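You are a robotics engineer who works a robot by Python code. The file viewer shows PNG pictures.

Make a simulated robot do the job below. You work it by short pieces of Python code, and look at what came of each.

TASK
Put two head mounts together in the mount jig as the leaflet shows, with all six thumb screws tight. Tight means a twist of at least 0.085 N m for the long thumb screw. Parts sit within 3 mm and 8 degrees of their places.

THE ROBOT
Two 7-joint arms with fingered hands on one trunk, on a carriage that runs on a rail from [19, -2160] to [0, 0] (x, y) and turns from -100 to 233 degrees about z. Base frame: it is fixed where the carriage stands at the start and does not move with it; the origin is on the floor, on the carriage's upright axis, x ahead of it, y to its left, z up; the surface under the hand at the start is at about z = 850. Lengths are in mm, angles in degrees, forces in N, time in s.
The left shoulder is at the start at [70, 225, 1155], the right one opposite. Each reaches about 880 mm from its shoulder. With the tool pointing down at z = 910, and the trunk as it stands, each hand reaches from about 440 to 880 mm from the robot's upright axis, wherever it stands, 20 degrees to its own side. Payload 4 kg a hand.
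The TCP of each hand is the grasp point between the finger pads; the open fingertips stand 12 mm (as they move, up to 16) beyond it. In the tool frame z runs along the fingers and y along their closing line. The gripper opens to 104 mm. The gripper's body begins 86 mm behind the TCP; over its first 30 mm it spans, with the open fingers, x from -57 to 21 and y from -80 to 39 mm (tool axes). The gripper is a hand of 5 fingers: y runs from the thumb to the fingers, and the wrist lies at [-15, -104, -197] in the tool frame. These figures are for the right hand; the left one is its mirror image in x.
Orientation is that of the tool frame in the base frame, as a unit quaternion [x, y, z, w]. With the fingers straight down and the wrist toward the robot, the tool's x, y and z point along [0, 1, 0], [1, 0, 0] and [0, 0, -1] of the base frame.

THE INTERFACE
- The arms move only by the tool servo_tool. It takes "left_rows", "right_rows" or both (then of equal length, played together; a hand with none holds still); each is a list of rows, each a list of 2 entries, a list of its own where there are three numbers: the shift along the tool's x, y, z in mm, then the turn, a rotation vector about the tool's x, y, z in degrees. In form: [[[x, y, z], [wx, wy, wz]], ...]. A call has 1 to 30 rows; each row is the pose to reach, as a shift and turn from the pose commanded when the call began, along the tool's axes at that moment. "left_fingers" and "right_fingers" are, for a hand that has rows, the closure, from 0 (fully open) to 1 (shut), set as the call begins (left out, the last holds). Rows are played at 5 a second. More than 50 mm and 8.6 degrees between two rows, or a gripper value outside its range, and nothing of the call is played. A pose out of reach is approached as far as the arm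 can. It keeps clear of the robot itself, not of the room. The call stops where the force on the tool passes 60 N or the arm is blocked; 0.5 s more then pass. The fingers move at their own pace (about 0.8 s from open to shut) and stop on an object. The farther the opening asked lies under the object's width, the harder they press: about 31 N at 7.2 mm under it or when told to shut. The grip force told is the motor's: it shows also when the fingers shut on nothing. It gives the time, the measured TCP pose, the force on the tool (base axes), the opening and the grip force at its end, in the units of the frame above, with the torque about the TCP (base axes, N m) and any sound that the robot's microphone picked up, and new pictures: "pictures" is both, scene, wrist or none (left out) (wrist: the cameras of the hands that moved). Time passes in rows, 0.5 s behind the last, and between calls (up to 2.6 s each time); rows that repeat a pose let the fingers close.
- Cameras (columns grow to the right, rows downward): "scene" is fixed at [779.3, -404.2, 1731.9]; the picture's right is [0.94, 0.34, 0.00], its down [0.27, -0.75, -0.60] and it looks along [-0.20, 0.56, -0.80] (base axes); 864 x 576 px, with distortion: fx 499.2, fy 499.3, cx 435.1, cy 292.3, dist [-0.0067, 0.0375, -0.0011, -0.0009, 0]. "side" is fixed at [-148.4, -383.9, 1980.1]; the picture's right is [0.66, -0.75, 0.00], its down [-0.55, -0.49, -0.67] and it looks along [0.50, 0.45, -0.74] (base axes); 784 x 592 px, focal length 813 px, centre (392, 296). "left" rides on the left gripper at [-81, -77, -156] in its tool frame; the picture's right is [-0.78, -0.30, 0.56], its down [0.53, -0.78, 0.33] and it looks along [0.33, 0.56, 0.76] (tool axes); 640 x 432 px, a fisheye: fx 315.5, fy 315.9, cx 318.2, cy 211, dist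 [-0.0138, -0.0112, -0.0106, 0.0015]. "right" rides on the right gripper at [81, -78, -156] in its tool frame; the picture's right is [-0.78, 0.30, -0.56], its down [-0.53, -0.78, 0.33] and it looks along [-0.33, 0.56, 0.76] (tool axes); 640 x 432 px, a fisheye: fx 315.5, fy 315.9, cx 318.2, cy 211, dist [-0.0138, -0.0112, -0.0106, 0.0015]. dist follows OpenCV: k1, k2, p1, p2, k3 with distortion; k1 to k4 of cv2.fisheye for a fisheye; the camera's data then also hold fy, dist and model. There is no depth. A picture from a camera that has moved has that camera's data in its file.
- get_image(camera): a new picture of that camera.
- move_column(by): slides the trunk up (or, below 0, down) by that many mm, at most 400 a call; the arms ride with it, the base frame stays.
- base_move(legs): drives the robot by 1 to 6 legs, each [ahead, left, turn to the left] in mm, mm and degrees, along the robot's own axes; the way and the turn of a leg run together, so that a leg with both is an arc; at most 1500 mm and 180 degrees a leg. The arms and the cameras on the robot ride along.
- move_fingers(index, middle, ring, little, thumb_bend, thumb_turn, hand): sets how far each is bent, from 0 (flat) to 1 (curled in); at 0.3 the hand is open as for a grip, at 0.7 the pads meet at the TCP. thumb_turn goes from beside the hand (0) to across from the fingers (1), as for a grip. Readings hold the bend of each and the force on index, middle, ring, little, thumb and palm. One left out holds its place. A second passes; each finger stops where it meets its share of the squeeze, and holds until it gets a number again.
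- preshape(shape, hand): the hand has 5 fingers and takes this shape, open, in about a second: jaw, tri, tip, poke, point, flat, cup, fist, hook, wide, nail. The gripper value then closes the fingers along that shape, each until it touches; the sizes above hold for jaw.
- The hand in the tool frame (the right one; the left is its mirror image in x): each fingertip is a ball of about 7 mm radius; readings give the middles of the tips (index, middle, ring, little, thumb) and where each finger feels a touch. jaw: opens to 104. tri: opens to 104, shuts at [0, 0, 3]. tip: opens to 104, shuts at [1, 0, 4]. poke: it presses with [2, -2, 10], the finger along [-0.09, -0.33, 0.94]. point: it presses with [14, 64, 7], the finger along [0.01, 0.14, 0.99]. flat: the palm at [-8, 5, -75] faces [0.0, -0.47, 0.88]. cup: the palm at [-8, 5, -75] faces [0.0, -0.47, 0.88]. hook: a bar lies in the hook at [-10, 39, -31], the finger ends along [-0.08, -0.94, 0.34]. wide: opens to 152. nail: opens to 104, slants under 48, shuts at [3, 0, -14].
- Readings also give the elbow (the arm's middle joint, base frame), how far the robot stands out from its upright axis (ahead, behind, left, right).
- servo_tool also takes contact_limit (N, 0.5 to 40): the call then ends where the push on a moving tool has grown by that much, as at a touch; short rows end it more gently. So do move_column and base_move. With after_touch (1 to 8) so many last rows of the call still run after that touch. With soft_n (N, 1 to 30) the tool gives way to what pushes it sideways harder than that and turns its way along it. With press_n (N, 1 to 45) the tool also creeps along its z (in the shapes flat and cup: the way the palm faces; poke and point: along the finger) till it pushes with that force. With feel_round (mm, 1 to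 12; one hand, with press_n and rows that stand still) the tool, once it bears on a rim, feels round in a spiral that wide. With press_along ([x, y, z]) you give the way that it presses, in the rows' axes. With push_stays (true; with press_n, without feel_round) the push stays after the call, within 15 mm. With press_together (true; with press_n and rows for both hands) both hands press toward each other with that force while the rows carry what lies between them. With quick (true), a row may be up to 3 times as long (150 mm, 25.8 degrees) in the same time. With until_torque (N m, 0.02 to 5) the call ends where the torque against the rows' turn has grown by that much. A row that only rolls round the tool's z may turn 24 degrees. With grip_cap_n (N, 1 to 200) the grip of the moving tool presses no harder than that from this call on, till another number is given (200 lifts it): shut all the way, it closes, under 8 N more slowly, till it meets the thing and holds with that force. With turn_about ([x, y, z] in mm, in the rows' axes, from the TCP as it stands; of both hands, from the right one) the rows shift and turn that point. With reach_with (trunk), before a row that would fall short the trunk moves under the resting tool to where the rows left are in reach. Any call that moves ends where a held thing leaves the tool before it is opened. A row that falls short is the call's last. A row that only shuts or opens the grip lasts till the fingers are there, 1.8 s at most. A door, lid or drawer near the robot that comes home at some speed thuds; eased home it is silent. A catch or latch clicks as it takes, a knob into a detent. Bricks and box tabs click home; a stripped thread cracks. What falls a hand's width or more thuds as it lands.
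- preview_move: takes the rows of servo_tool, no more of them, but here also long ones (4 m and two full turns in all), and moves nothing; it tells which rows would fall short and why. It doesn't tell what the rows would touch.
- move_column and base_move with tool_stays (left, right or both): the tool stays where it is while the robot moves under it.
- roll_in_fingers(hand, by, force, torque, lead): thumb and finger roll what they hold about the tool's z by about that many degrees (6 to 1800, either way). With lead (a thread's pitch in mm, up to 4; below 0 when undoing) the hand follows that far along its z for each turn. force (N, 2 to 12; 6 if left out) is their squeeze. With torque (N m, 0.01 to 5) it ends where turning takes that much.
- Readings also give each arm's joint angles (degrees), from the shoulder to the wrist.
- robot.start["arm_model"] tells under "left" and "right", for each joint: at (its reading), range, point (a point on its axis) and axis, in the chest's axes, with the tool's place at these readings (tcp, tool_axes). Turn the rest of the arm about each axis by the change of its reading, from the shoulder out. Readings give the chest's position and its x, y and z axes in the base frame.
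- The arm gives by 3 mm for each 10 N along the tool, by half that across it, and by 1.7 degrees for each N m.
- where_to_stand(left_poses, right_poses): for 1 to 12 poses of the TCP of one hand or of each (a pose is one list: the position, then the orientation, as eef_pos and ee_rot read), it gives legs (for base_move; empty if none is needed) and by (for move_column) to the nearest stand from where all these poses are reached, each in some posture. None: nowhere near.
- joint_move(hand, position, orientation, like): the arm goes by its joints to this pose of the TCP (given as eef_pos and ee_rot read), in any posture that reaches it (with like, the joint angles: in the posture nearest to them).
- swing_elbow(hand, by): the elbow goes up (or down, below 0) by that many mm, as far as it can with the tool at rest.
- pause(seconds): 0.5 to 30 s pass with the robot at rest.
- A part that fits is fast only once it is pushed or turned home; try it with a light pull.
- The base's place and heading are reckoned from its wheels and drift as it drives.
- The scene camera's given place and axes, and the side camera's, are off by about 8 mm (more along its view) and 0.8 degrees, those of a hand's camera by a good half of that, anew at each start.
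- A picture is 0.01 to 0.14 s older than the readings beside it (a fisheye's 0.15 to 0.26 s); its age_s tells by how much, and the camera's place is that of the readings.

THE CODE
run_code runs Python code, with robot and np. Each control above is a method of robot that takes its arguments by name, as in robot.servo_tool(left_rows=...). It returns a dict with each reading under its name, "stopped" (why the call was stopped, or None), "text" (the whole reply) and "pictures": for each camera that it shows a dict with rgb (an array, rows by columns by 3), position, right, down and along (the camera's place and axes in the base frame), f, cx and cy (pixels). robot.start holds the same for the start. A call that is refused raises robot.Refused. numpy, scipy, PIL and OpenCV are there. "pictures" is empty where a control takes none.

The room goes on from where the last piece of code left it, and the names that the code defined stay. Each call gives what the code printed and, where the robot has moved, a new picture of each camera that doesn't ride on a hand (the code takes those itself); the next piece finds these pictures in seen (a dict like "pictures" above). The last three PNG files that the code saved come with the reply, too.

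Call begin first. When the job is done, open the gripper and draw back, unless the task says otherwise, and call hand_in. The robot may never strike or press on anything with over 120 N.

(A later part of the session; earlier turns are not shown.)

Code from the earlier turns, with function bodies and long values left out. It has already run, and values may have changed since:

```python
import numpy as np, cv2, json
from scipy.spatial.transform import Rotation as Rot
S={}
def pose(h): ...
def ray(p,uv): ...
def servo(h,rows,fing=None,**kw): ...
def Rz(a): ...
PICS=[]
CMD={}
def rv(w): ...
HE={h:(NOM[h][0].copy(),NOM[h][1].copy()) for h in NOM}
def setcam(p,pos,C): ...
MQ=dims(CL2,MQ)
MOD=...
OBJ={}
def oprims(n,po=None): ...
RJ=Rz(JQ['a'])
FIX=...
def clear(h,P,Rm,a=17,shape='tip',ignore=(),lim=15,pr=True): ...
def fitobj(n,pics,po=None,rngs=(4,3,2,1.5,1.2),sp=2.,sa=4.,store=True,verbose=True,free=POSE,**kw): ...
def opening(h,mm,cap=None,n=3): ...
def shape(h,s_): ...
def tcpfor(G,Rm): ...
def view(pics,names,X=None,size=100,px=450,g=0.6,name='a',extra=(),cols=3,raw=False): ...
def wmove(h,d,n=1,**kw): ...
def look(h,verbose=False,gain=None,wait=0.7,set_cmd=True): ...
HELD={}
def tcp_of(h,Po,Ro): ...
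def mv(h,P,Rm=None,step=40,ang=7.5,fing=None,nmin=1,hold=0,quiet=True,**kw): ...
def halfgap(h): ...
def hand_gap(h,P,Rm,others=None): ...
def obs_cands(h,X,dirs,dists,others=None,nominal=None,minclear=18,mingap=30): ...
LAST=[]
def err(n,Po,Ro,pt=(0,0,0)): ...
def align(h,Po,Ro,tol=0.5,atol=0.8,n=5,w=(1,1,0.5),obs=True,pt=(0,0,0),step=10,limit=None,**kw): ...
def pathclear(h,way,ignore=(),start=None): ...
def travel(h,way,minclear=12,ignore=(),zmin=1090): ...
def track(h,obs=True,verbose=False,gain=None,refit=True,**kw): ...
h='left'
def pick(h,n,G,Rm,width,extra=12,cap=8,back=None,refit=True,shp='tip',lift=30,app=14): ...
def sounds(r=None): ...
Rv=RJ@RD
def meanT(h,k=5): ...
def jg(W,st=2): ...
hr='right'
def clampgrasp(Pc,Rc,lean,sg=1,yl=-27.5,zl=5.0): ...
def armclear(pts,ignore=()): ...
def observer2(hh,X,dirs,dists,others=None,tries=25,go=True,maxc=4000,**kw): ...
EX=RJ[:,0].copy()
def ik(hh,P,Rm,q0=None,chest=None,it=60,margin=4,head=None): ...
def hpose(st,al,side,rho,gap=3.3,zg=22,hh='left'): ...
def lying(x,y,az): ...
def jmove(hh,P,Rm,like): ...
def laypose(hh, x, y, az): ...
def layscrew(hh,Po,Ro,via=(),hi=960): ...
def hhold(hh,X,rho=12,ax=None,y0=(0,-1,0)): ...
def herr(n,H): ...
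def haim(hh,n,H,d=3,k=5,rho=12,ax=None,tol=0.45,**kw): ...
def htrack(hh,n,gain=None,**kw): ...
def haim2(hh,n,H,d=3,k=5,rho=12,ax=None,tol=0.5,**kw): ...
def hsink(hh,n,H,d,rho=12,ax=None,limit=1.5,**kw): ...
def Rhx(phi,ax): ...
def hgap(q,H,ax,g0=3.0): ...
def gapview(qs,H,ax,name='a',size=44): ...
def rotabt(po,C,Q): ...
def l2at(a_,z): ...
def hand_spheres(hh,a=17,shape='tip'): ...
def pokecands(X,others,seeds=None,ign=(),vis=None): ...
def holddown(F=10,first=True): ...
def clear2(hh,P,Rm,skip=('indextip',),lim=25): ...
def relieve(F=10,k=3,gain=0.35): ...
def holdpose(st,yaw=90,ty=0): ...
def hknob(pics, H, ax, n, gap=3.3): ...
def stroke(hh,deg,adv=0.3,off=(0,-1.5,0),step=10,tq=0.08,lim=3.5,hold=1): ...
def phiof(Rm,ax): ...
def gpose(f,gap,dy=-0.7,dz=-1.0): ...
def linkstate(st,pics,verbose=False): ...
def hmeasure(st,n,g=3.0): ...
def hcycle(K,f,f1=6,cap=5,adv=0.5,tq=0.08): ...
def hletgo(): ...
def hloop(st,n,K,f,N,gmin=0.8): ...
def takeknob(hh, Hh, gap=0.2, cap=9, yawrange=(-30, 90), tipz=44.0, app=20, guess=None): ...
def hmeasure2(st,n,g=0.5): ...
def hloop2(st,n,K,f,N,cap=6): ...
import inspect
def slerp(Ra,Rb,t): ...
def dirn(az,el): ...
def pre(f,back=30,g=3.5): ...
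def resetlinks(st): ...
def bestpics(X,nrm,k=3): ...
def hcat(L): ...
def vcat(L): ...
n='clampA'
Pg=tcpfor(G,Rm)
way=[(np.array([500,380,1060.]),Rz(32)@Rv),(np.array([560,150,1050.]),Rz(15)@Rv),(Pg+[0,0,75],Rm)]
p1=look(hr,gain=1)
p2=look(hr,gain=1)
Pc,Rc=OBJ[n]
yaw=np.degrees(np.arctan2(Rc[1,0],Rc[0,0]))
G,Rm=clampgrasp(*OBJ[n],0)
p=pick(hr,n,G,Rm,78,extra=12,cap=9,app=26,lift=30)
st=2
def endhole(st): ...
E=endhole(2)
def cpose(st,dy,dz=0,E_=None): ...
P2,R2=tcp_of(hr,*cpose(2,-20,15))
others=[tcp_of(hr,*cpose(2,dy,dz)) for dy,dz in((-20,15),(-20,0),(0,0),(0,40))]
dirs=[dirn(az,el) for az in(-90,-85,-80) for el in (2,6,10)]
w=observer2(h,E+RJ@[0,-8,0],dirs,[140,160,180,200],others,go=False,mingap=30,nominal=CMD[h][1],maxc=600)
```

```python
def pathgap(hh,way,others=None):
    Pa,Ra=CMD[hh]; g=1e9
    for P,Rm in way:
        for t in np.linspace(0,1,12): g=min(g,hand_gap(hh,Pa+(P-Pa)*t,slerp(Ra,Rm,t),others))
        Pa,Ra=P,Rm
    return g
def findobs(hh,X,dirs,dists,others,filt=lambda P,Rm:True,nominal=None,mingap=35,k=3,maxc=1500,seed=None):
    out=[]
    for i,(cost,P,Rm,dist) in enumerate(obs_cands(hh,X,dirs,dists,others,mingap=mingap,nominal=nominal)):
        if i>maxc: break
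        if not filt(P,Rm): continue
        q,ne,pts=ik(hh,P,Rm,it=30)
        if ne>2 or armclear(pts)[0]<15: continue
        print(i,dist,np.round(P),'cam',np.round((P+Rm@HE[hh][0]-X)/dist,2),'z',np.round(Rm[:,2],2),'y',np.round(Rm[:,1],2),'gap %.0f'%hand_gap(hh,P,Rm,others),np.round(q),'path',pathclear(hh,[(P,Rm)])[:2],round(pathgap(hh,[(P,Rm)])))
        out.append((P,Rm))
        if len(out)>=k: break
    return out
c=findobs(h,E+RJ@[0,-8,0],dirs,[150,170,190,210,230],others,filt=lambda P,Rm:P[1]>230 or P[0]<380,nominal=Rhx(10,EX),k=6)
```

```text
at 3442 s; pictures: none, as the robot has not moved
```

```python
def obs2(hh,X,dirs,dists,others,filt=lambda P,Rm:True,nominal=None,mingap=35,k=5,maxcost=90,minclear=18,spots=None,wc=0.5):
    X=np.array(X,float); t,C=HE[hh]; sg=1 if hh=='left' else -1; nm,Hs,r=hand_spheres(hh,halfgap(hh)); kk=[i for i,n_ in enumerate(nm) if n_ not in('cam','wrist')]; c=[]
    p=dict(PICS[0]); setcam(p,np.zeros(3),C); ign=[HELD[x][0] for x in HELD if x==hh]
    for du,dv in spots or [(a,b) for a in(-200,-120,-40,40,120,190) for b in(-130,-60,10,80,140)]:
        dt=ray(p,[318+sg*du,211+dv])[0]
        if np.min(np.linalg.norm(np.cross(Hs[kk]-t,dt),axis=1)-r[kk])<10: continue
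        for d in dirs:
            d=np.array(d,float)/np.linalg.norm(d); R0_=Rot.align_vectors([-d],[dt])[0].as_matrix()
            for roll in range(0,360,15):
                Rm=rv(d*roll)@R0_; cost=np.degrees(Rot.from_matrix(Rm@nominal.T).magnitude())
                if cost>maxcost: continue
                for dist in dists:
                    P=X+d*dist-Rm@t
                    if filt(P,Rm): c.append((cost*wc+dist,P,Rm,dist,(du,dv)))
    c.sort(key=lambda x:x[0]); out=[]
    for cost,P,Rm,dist,sp in c[:4000]:
        if hand_gap(hh,P,Rm,others)<mingap: continue
        if clear(hh,P,Rm,halfgap(hh),lim=minclear,pr=False,ignore=ign): continue
        q,ne,pts=ik(hh,P,Rm,it=30)
        if ne>2 or armclear(pts)[0]<15: continue
        print(len(out),dist,sp,np.round(P),'cam',np.round((P+Rm@t-X)/dist,2),'z',np.round(Rm[:,2],2),'y',np.round(Rm[:,1],2),'gap %.0f'%hand_gap(hh,P,Rm,others),np.round(q),'path',pathclear(hh,[(P,Rm)])[:2],round(pathgap(hh,[(P,Rm)])))
        out.append((P,Rm))
        if len(out)>=k: break
    return out
c=obs2(h,E+RJ@[0,-8,0],[dirn(az,el) for az in(-90,-83) for el in (3,9)],[150,170,190,210,230],others,filt=lambda P,Rm:P[1]>230 or P[0]<380,nominal=Rhx(10,EX),k=6)
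```

```text
at 3442 s; pictures: none, as the robot has not moved
```

```python
import collections
X=E+RJ@[0,-8,0]; t,C=HE[h]; nm,Hs,r=hand_spheres(h,halfgap(h)); kk=[i for i,n_ in enumerate(nm) if n_ not in('cam','wrist')]
p=dict(PICS[0]); setcam(p,np.zeros(3),C); cnt=collections.Counter(); good=[]
for du in(-200,-120,-40,40,120,190):
  for dv in(-130,-60,10,80,140):
    dt=ray(p,[318+du,211+dv])[0]
    if np.min(np.linalg.norm(np.cross(Hs[kk]-t,dt),axis=1)-r[kk])<10: cnt['occl']+=1; continue
    for d in [dirn(-90,5),dirn(-80,8)]:
        R0_=Rot.align_vectors([-d],[dt])[0].as_matrix()
        for roll in range(0,360,20):
            Rm=rv(d*roll)@R0_
            for dist in (170,220,270):
                P=X+d*dist-Rm@t
                if not(P[1]>230 or P[0]<380): cnt['filt']+=1; continue
                if hand_gap(h,P,Rm,others)<30: cnt['gap']+=1; continue
                if clear(h,P,Rm,halfgap(h),lim=15,pr=False): cnt['clear']+=1; continue
                q,ne,pts=ik(h,P,Rm,it=30)
                if ne>2: cnt['ik']+=1; continue
                good.append((dist,du,dv,P,Rm,q))
print(cnt,len(good))
for g in sorted(good,key=lambda g:g[0])[:25]: print(g[:3],np.round(g[3]),'z',np.round(g[4][:,2],2),'y',np.round(g[4][:,1],2),np.round(g[5]))
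```

```text
Counter({'filt': 1148, 'clear': 341, 'gap': 251, 'ik': 17, 'occl': 13}) 79
(170, 190, -130) [426. 314. 931.] z [ 0.58  0.57 -0.58] y [0.64 0.11 0.76] [-15. -18. -21. 121. -50. -24.   7.]
(220, 120, -130) [396. 286. 899.] z [ 0.56  0.39 -0.73] y [0.76 0.11 0.64] [-21. -18. -20. 128. -20. -33. -19.]
(220, 190, -130) [403. 315. 967.] z [ 0.71  0.56 -0.42] y [ 0.61 -0.2   0.77] [-20. -19. -14. 129.  18. -19. -68.]
(220, 190, -130) [399. 323. 918.] z [ 0.7   0.4  -0.59] y [0.61 0.09 0.79] [-21. -19. -10. 126.  11. -20. -43.]
(220, 190, -130) [378. 306. 938.] z [ 0.58  0.57 -0.58] y [0.64 0.11 0.76] [-25. -19. -22. 130. -44. -20.  -2.]
(220, 190, -60) [418. 302. 928.] z [ 0.83  0.25 -0.5 ] y [0.5  0.09 0.86] [-19. -19.  -8. 123.  49. -20. -69.]
(220, 190, -60) [401. 288. 946.] z [ 0.74  0.43 -0.51] y [0.54 0.08 0.84] [-24. -19. -18. 127.  -5. -12. -30.]
(220, 190, -60) [395. 288. 903.] z [ 0.76  0.28 -0.59] y [0.47 0.38 0.79] [ -22.   -8.  -22.  124.  126.   19. -134.]
(220, 190, 10) [416. 272. 960.] z [ 0.87  0.3  -0.4 ] y [0.39 0.09 0.92] [ -14.    2.  -28.  124.  107.   15. -119.]
(220, 190, 10) [409. 278. 922.] z [ 0.88  0.2  -0.43] y [0.32 0.41 0.85] [ -24.  -18.  -15.  120.  120.   -2. -125.]
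(220, 190, 80) [413. 276. 945.] z [ 0.96  0.17 -0.23] y [0.13 0.47 0.87] [ -23.  -19.  -14.  115.  160.  -15. -156.]
(270, -200, -130) [346. 320. 978.] z [0.11 0.98 0.17] y [ 0.82  0.01 -0.57] [-13. -19. -38. 122. -81. -61. -79.]
(270, -200, -130) [342. 329. 926.] z [ 0.08  0.98 -0.18] y [ 0.82 -0.17 -0.55] [-10. -19. -34. 124. -62. -71. -78.]
(270, -200, -130) [318. 303. 930.] z [-0.1   0.97 -0.2 ] y [ 0.81 -0.04 -0.58] [ -7. -19. -41. 121. -71. -87. -70.]
(270, -200, -130) [313. 292. 879.] z [-0.13  0.84 -0.52] y [ 0.85 -0.18 -0.5 ] [ -7. -19. -35. 124. -54. -91. -63.]
(270, -200, -130) [376.  16. 985.] z [ 0.31 -0.81  0.5 ] y [0.84 0.48 0.26] [  22.   16.  -81.  100. -125.  -43. -122.]
(270, -120, -130) [366. 304. 919.] z [ 0.28  0.89 -0.37] y [ 0.86 -0.4  -0.32] [-13. -19. -31. 129. -42. -65. -79.]
(270, -40, -130) [380. 287. 927.] z [ 0.45  0.76 -0.48] y [ 0.85 -0.52 -0.02] [-16. -19. -26. 134. -22. -57. -79.]
(270, -40, -130) [376. 282. 890.] z [ 0.43  0.56 -0.71] y [ 0.87 -0.47  0.15] [-14. -19. -18. 133.  -7. -63. -70.]
(270, -40, -130) [362. 267. 923.] z [ 0.28  0.77 -0.57] y [ 0.93 -0.36 -0.02] [-16. -19. -35. 133. -40. -64. -59.]
(270, -40, -130) [358. 258. 886.] z [ 0.29  0.56 -0.78] y [ 0.95 -0.29  0.15] [-17. -19. -27. 133. -25. -65. -51.]
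(270, 40, -130) [379. 285. 908.] z [ 0.57  0.45 -0.69] y [ 0.82 -0.36  0.45] [-19. -19. -13. 135.   8. -50. -67.]
(270, 40, -130) [365. 266. 937.] z [ 0.44  0.66 -0.61] y [ 0.9  -0.31  0.31] [-22. -19. -30. 136. -28. -48. -52.]
(270, 40, -130) [360. 262. 900.] z [ 0.45  0.44 -0.77] y [ 0.89 -0.13  0.44] [-24. -19. -23. 136. -15. -48. -42.]
(270, 40, -130) [358. 246. 866.] z [ 0.49  0.19 -0.85] y [0.86 0.07 0.51] [-26. -19. -18. 133.  -2. -46. -32.]
at 3442 s; pictures: none, as the robot has not moved
```

```python
pa=track(hr,obs=False,gain=1); print(pa['nm'],err(n,*cpose(2,-20,15)))
align(hr,*cpose(2,-20,4),obs=False,n=3,step=5); pb=LAST[0]
oc=FIX['jig']+oprims('screw2')+oprims('screw5')+oprims('link2')+oprims(n)
po=fitobj('link3',[pa,pb],sp=1,sa=2,occ=oc,store=False,free=['x','y','rz']); print(jg(po[0]+po[1]@[0,-28,0],2),jg(E,2))
view([pa,pb],[n,'link3'],X=E+RJ@[0,-12,0],size=90,px=540,raw=True,cols=2)
```

```text
495 (array([-0.164,  0.313, -1.176]), array([-0.097, -0.158,  0.081]))
  align 0 e [0.5  0.32 0.82] ea [ 0.3 -0.3  0.2] F [-0.2, 0.1, -0.8]
  fit link3 n 192 med 0.21 d [-0.34  0.04  0.  ] da [0.  0.  0.2] sd [0.09 0.09 0.46]
[ -0.5 -73.  912.1] [ -0.2 -73.  912.1]
at 3444 s; pictures: scene, side, a.png
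```

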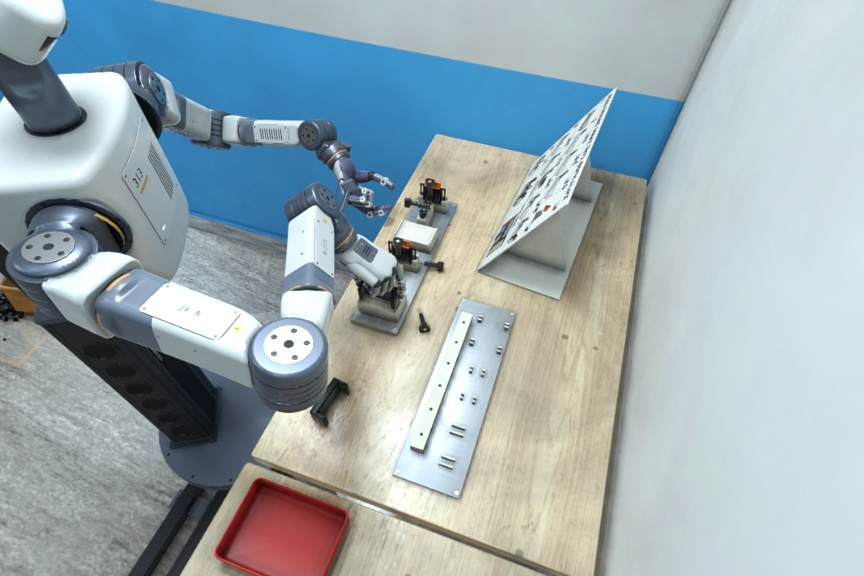

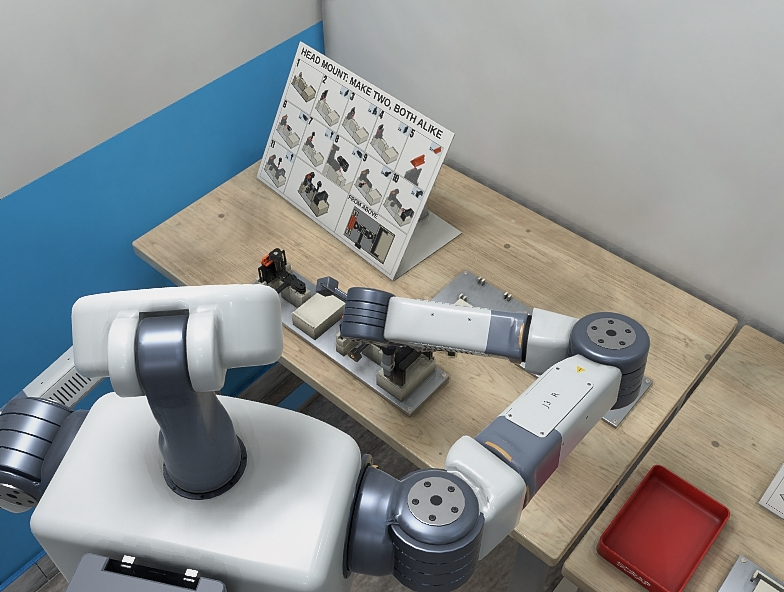

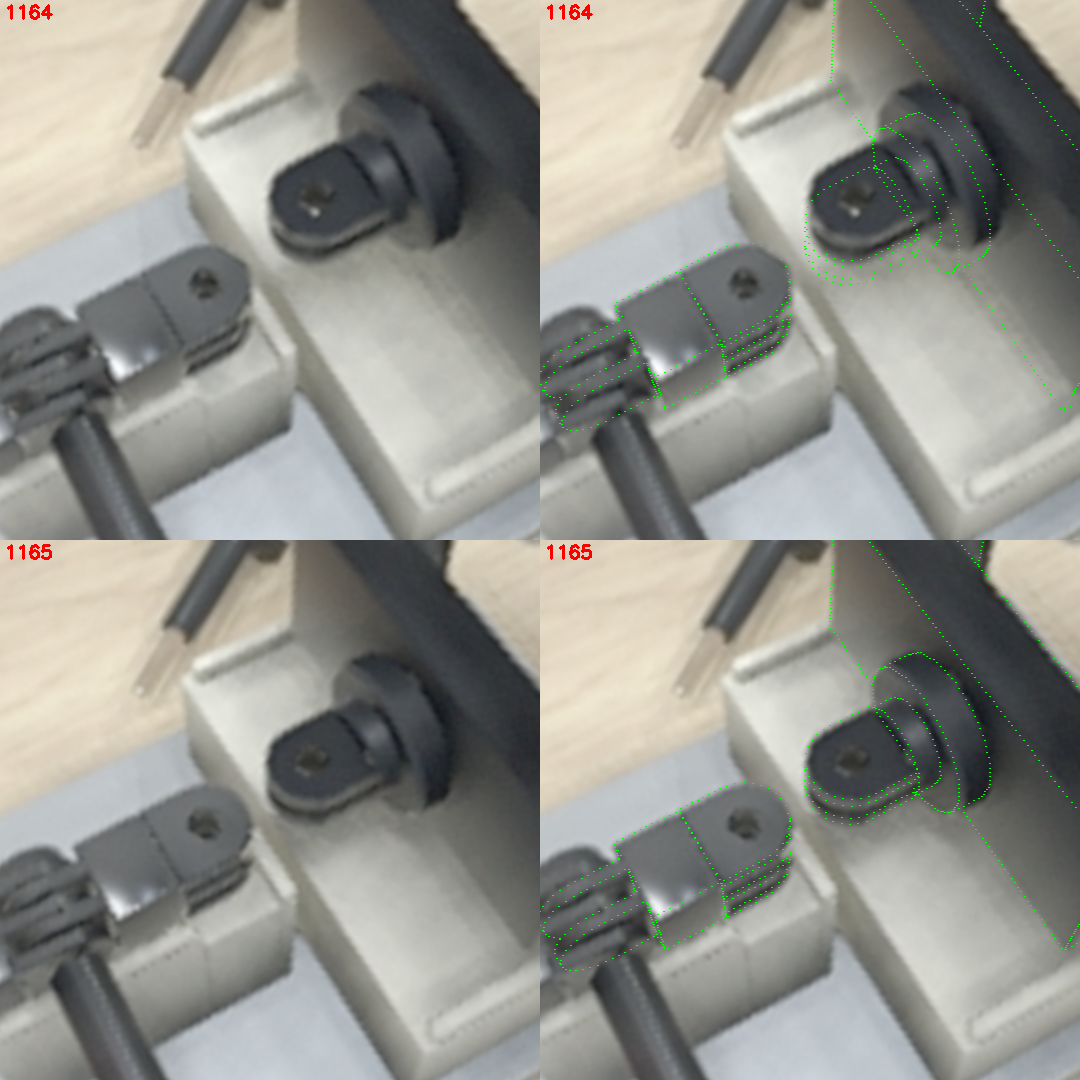

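```python
OBJ['link3']=po; E=endhole(2); E[2]=911.8
P2,R2=tcp_of(hr,*cpose(2,-19,-3)); r=mv(hr,P2,R2,step=0.7,contact_limit=1.3)
p=track(hr,obs=False,gain=1); print(err(n,*cpose(2,-19,0)),meanT(hr,5),S['right_finger forces'])
view([p],[n,'link3'],X=E+RJ@[0,-22,0],size=130,px=640,raw=True,cols=2)
```

```text
[resync] err 5.3 mm 0.5 deg pos [484.6 139.2 924.5] F [-0.1, -0.3, 0.2] T [-0.02, 0.0, 0.03] stopped in row 6 (right hand): the force on the tool changed by as much as was asked; the commanded 
(array([ 0.123, -1.567,  2.14 ]), array([ 0.507, -0.182,  0.131])) (array([-0.002,  0.014, -0.012]), array([ 0.28, -0.08, -0.18])) [7.5, 0.0, 0.0, 0.0, 6.9, 0.0]
at 3449 s; pictures: scene, side, a.png
```

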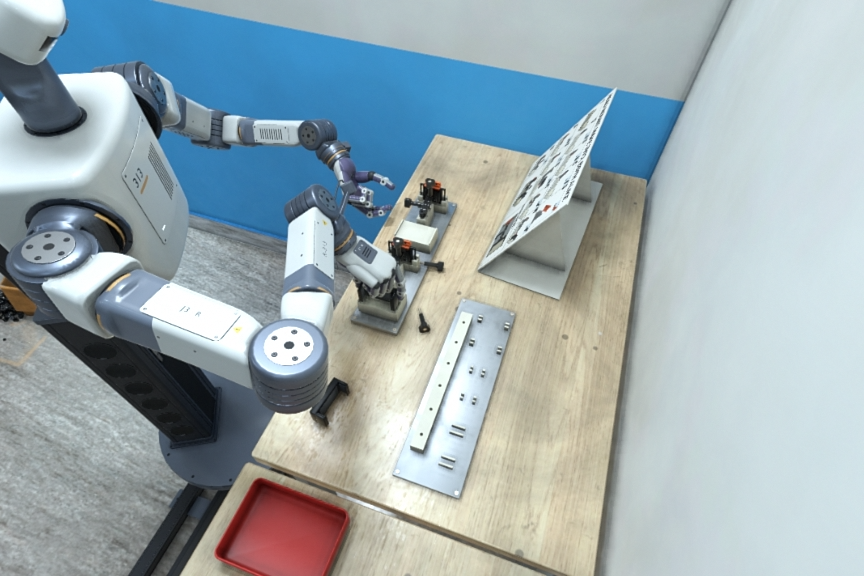

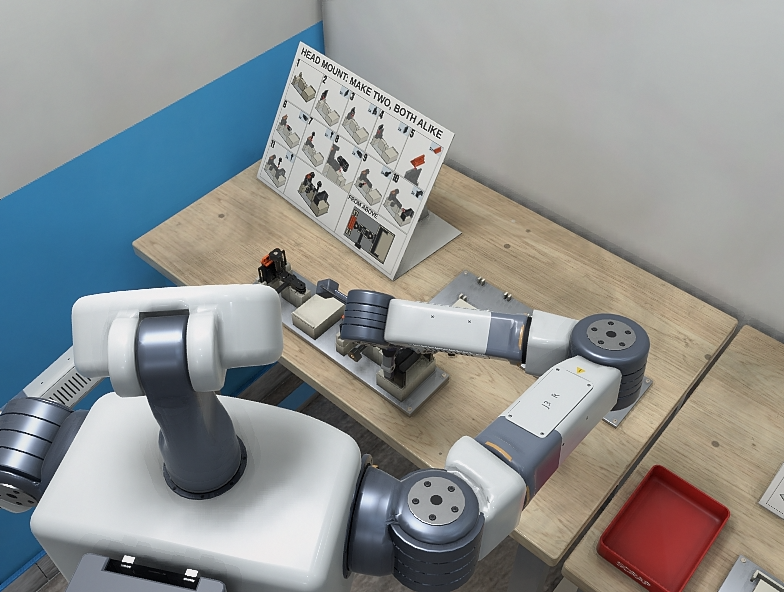

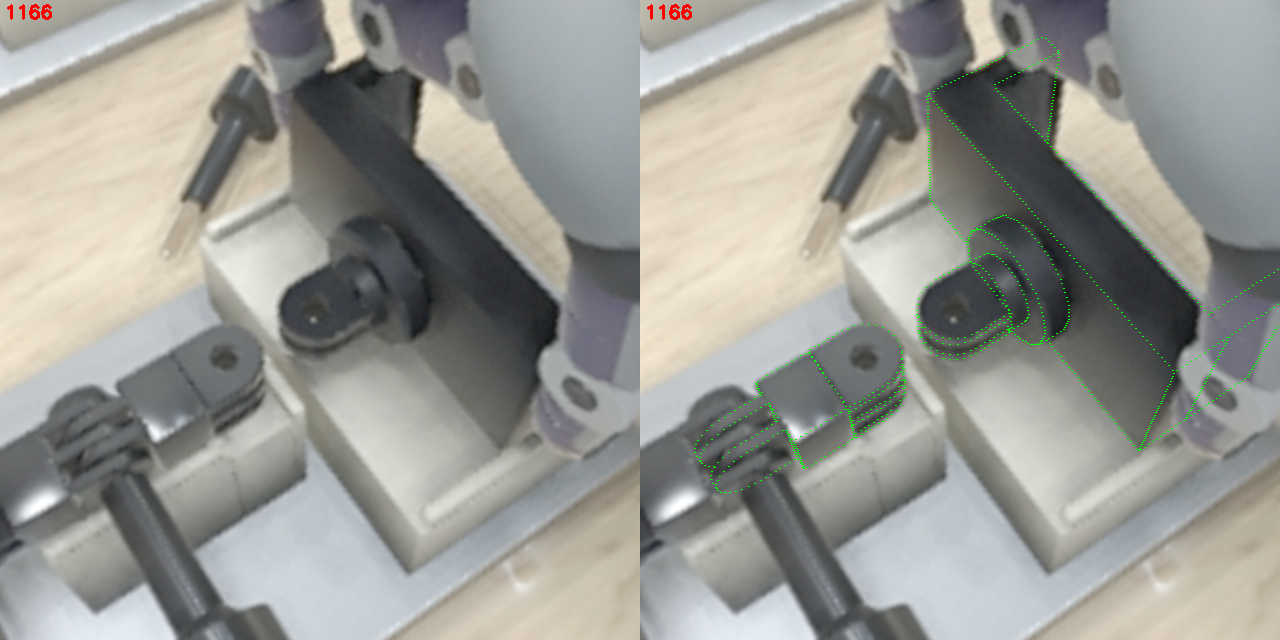

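```python
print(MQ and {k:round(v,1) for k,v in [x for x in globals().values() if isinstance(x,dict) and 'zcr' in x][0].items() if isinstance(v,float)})
P2,R2=tcp_of(hr,*cpose(2,-19,-3)); r=mv(hr,P2,R2,step=0.5,contact_limit=2.0)
p=track(hr,obs=False,gain=1); print(err(n,*cpose(2,-19,0)),meanT(hr,5),S['right_finger forces'])
view([p],[n,'link3'],X=E+RJ@[0,-22,0],size=130,px=640,raw=True,cols=2)
```

```text
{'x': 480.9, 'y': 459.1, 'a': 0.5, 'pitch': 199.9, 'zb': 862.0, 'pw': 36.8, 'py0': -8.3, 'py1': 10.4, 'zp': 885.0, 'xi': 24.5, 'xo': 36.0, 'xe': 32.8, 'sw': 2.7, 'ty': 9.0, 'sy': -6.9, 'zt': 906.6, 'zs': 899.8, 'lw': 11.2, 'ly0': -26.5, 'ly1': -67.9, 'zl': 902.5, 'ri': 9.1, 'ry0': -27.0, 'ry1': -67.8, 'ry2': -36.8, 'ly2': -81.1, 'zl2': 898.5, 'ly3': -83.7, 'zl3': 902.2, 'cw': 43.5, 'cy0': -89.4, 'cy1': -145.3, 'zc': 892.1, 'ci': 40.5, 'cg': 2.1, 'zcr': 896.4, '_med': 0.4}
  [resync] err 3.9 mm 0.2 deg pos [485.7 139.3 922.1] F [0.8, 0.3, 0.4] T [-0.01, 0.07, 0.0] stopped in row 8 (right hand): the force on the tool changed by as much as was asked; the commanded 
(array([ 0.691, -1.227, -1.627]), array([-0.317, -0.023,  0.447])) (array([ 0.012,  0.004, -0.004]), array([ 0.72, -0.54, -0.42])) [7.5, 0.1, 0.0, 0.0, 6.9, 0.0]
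at 3454 s; pictures: scene, side, a.png
```

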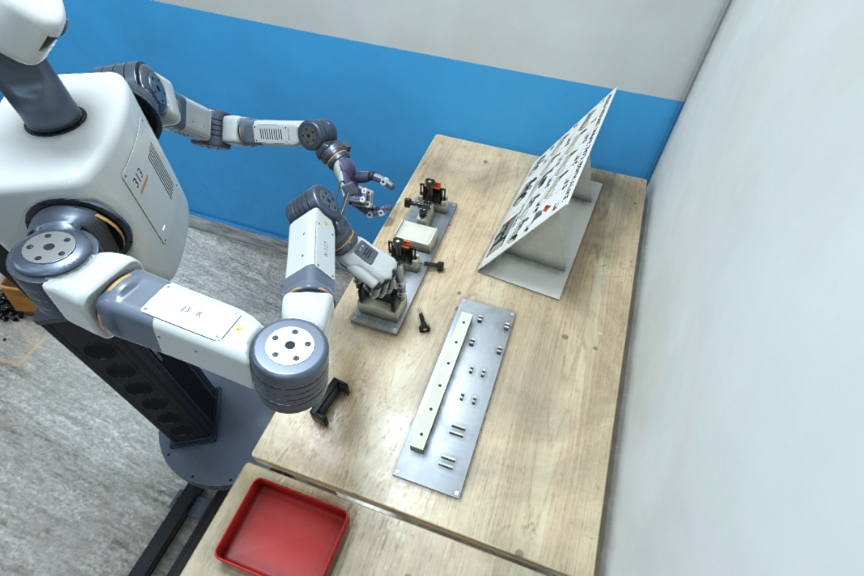

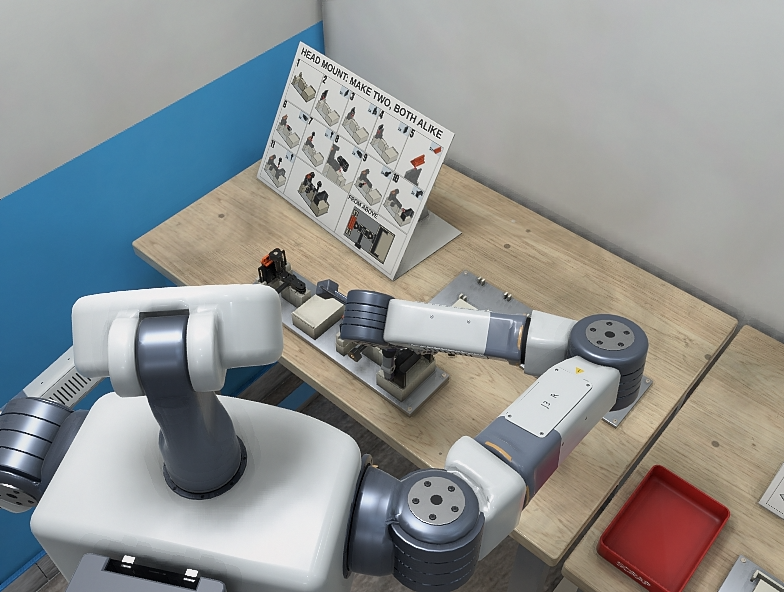

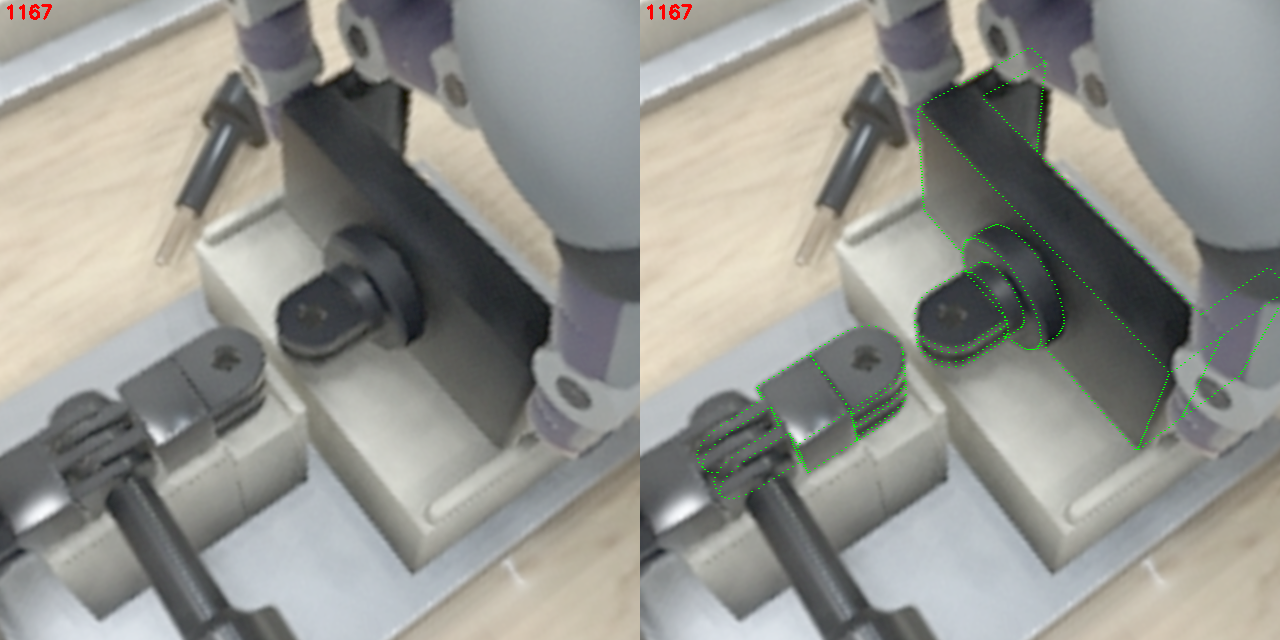

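```python
print(pose(hr)[0],p['Pt'],HELD[hr][1])
r=servo(hr,[[[0,0,0],[0,0,0]]]*8,press_n=2.0); CMD[hr]=pose(hr); print(pose(hr)[0],meanT(hr,5),sounds(r))
p=track(hr,obs=False,gain=1); print(p['Pt'],HELD[hr][1],err(n,*cpose(2,-19,0)))
view([p],[n,'link3'],X=E+RJ@[0,-22,0],size=130,px=640,raw=True,cols=2)
```

```text
[485.4 138.9 922.1] [484.073 139.719 921.053] [26.284 -0.188 10.763]
[485.4 138.9 921.7] (array([ 0.   ,  0.016, -0.01 ]), array([ 0.48, -0.16,  2.18])) []
[483.813 139.234 920.763] [26.519 -0.071 10.032] (array([ 0.543, -1.469, -1.176]), array([0.375, 0.009, 0.326]))
at 3459 s; pictures: scene, side, a.png
```

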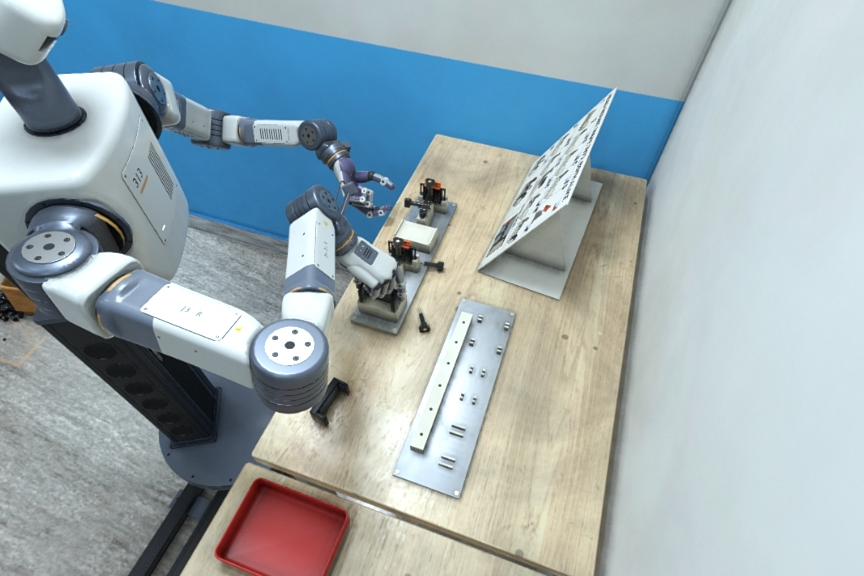

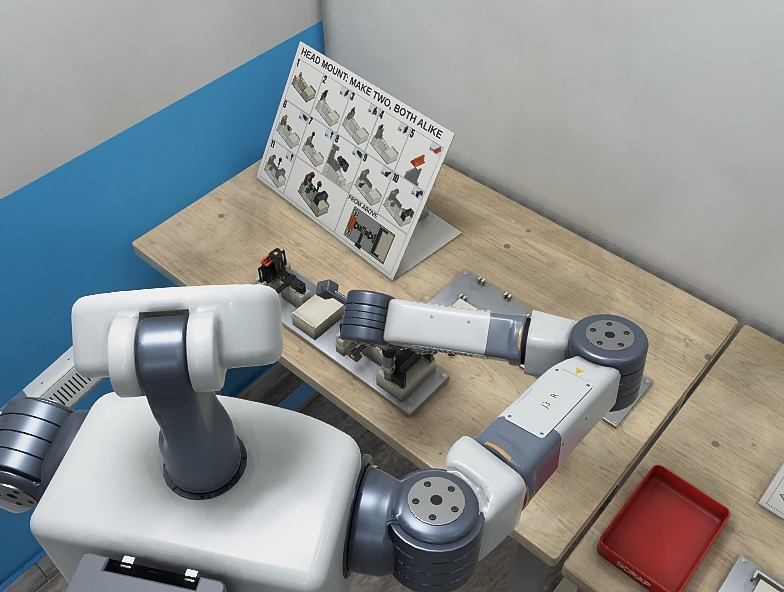

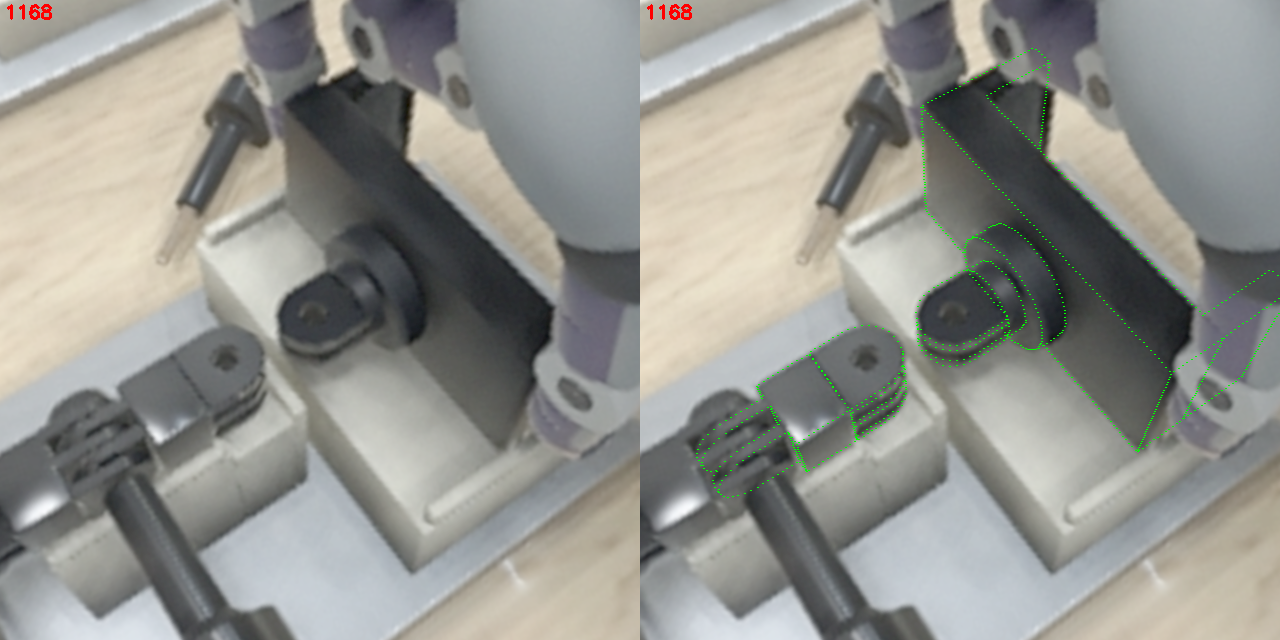

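```python
def slide(hh,n,dy,limit=2.0,fx=0.6,dz=0.):
    e,ea=err(n,*cpose(st,0,0)); d=RJ@np.array([-np.clip(e[0]*fx,-0.8,0.8),dy,dz]); P0,R0_=CMD[hh]
    r=mv(hh,P0+d,R0_,step=0.8,contact_limit=limit); p=track(hh,obs=False,gain=1 if r['stopped'] else None); e,ea=err(n,*cpose(st,0,0))
    print('  slide e',np.round(e,2),np.round(ea,1),'F',np.round(meanT(hh,4)[1],1),S[hh+'_finger forces'],sounds(r)); return r,p
r,pa=slide(hr,n,4.5,dz=0.2)
if not r['stopped']: r,pb=slide(hr,n,4.5)
view([pa,pb],[n,'link3'],X=E+RJ@[0,-8,0],size=70,px=420,raw=True,cols=4)
```

```text
slide e [  0.52 -16.18  -1.55] [-0.6  0.   0.5] F [ 0.7 -0.8 -0.2] [7.6, 0.1, 0.1, 0.0, 6.7, 0.0] []
  slide e [  0.38 -11.89  -1.28] [-0.9  0.4  0.3] F [ 0.8 -0.4  0.1] [7.7, 0.1, 0.0, 0.1, 6.5, 0.1] []
at 3468 s; pictures: scene, side, a.png
```

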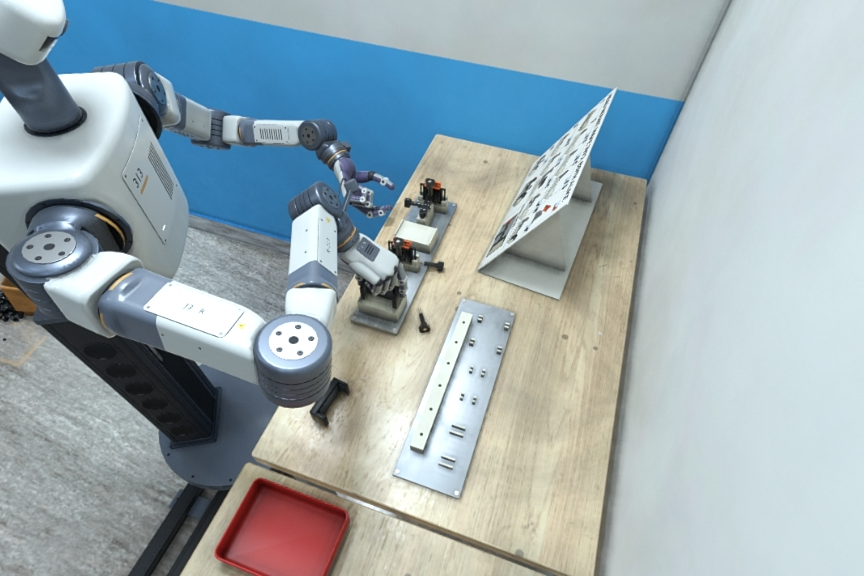

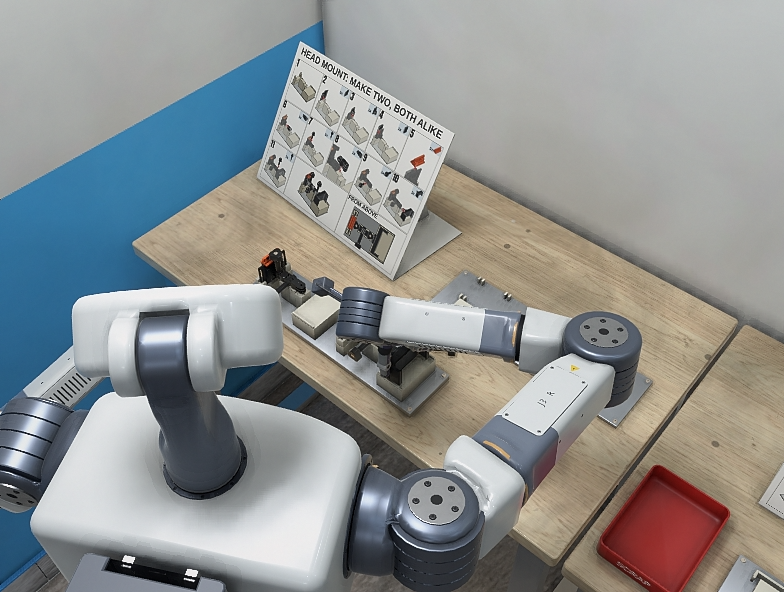

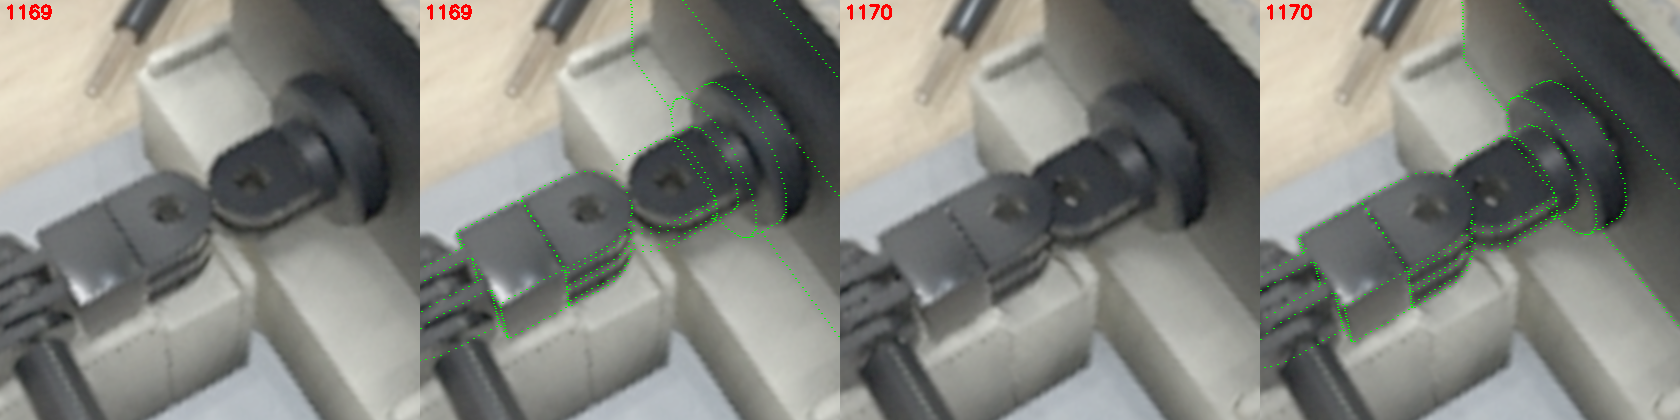

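```python
r,pa=slide(hr,n,6,fx=0)
if not r['stopped']: r,pb=slide(hr,n,4.0,fx=0)
view([pb],[n,'link3'],X=E+RJ@[0,-8,0],size=70,px=600,raw=True,cols=4)
```

```text
slide e [-0.02 -5.09 -0.59] [-1.2  0.8  0.2] F [ 1.8 -1.   0.6] [8.2, 0.0, 0.0, 0.1, 6.3, 0.1] []
  slide e [-0.23 -1.11 -0.11] [-1.2  1.1 -0. ] F [ 1.5 -1.   0.4] [7.9, 0.0, 0.1, 0.1, 6.5, 0.1] []
at 3477 s; pictures: scene, side, a.png
```

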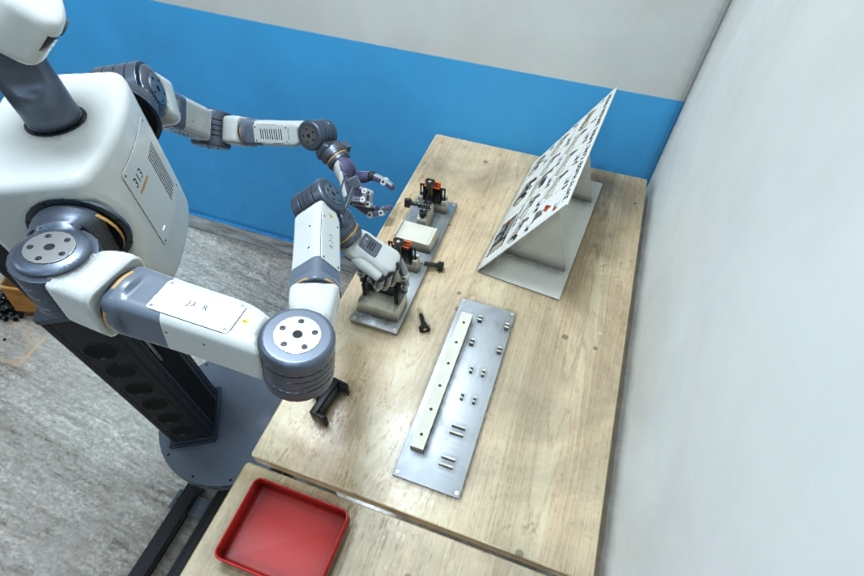

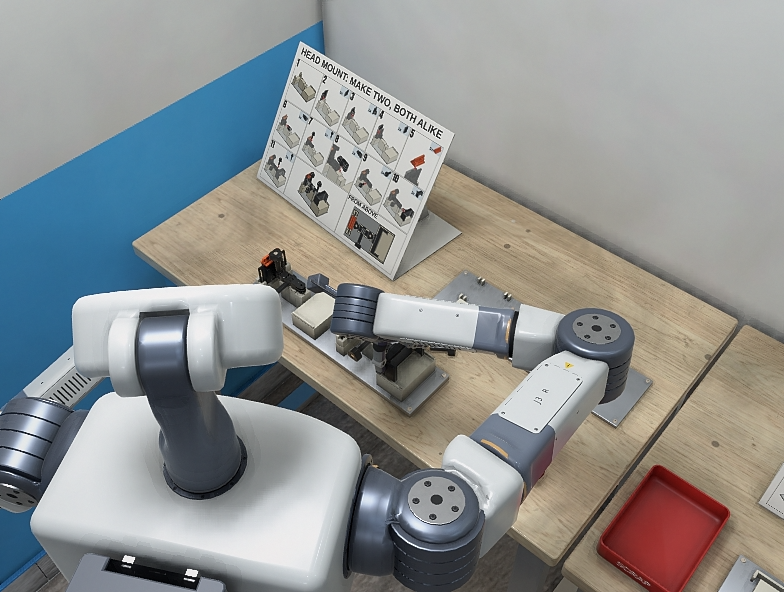

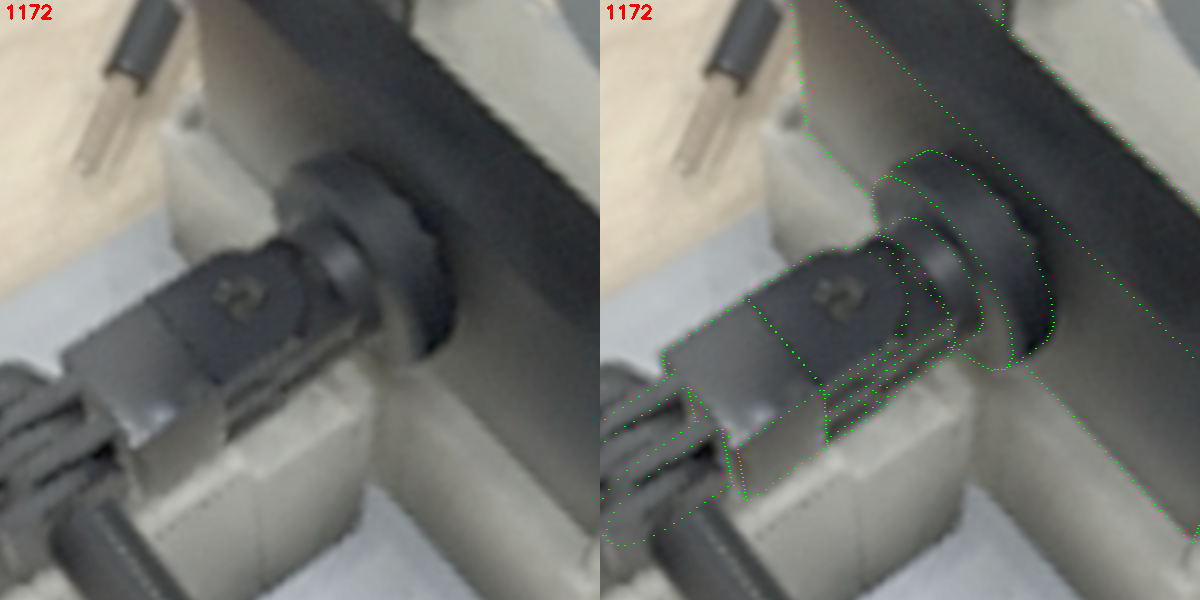

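```python
wmove(hr,RJ@[0.3,0,0],2); r,pb=slide(hr,n,1.2,fx=0)
oc=FIX['jig']+oprims('screw2')+oprims('screw5')+oprims('link2')+oprims(n)
po=fitobj('link3',[pb],sp=.5,sa=1,occ=oc,store=False,free=['x','y','rz']); print(jg(po[0]+po[1]@[0,-28,0],2),jg(OBJ[n][0],2))
view([pb],[n,'link3'],X=E+RJ@[0,-8,0],size=70,px=600,raw=True,cols=4)
```

```text
slide e [-0.39  0.71  0.34] [-1.3  1.3 -0.2] F [ 1.2 -0.2  0.1] [7.6, 0.1, 0.1, 0.0, 6.5, 0.0] []
  fit link3 n 70 med 0.29 d [0.16 0.19 0.  ] da [ 0.   0.  -0.1] sd [0.13 0.2  0.68]
[ -0.3 -72.8 912.1] [ -0.9 -72.2 912.1]
at 3481 s; pictures: scene, side, a.png
```

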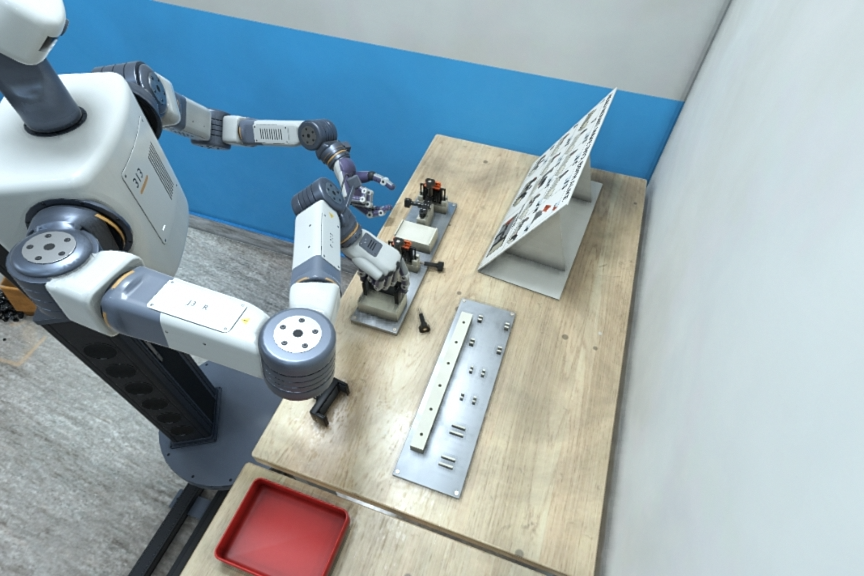

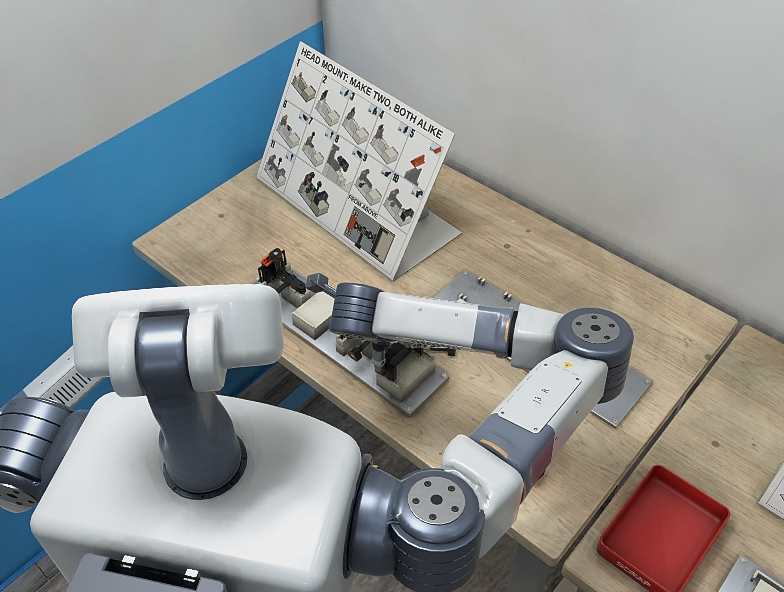

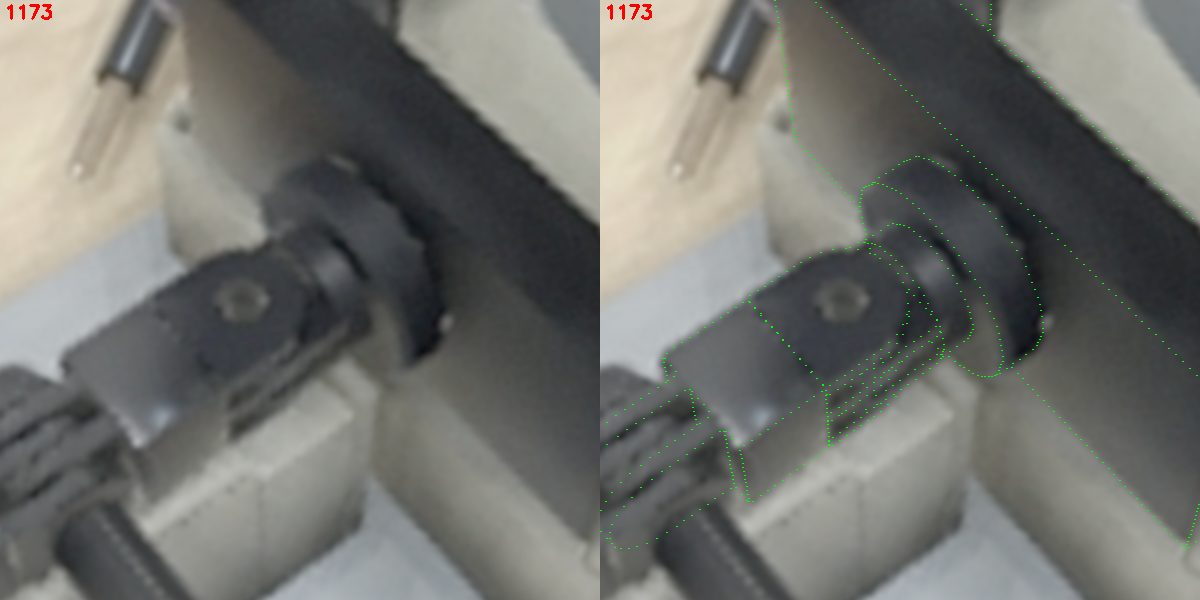

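```python
wmove(hr,RJ@[0.5,-0.3,0],2); p=track(hr,obs=False); print(jg(OBJ[n][0],2),meanT(hr,4)[1])
```

```text
[ -1.  -72.1 912.5] [ 0.975 -0.225  0.225]
at 3484 s; pictures: scene, side
```

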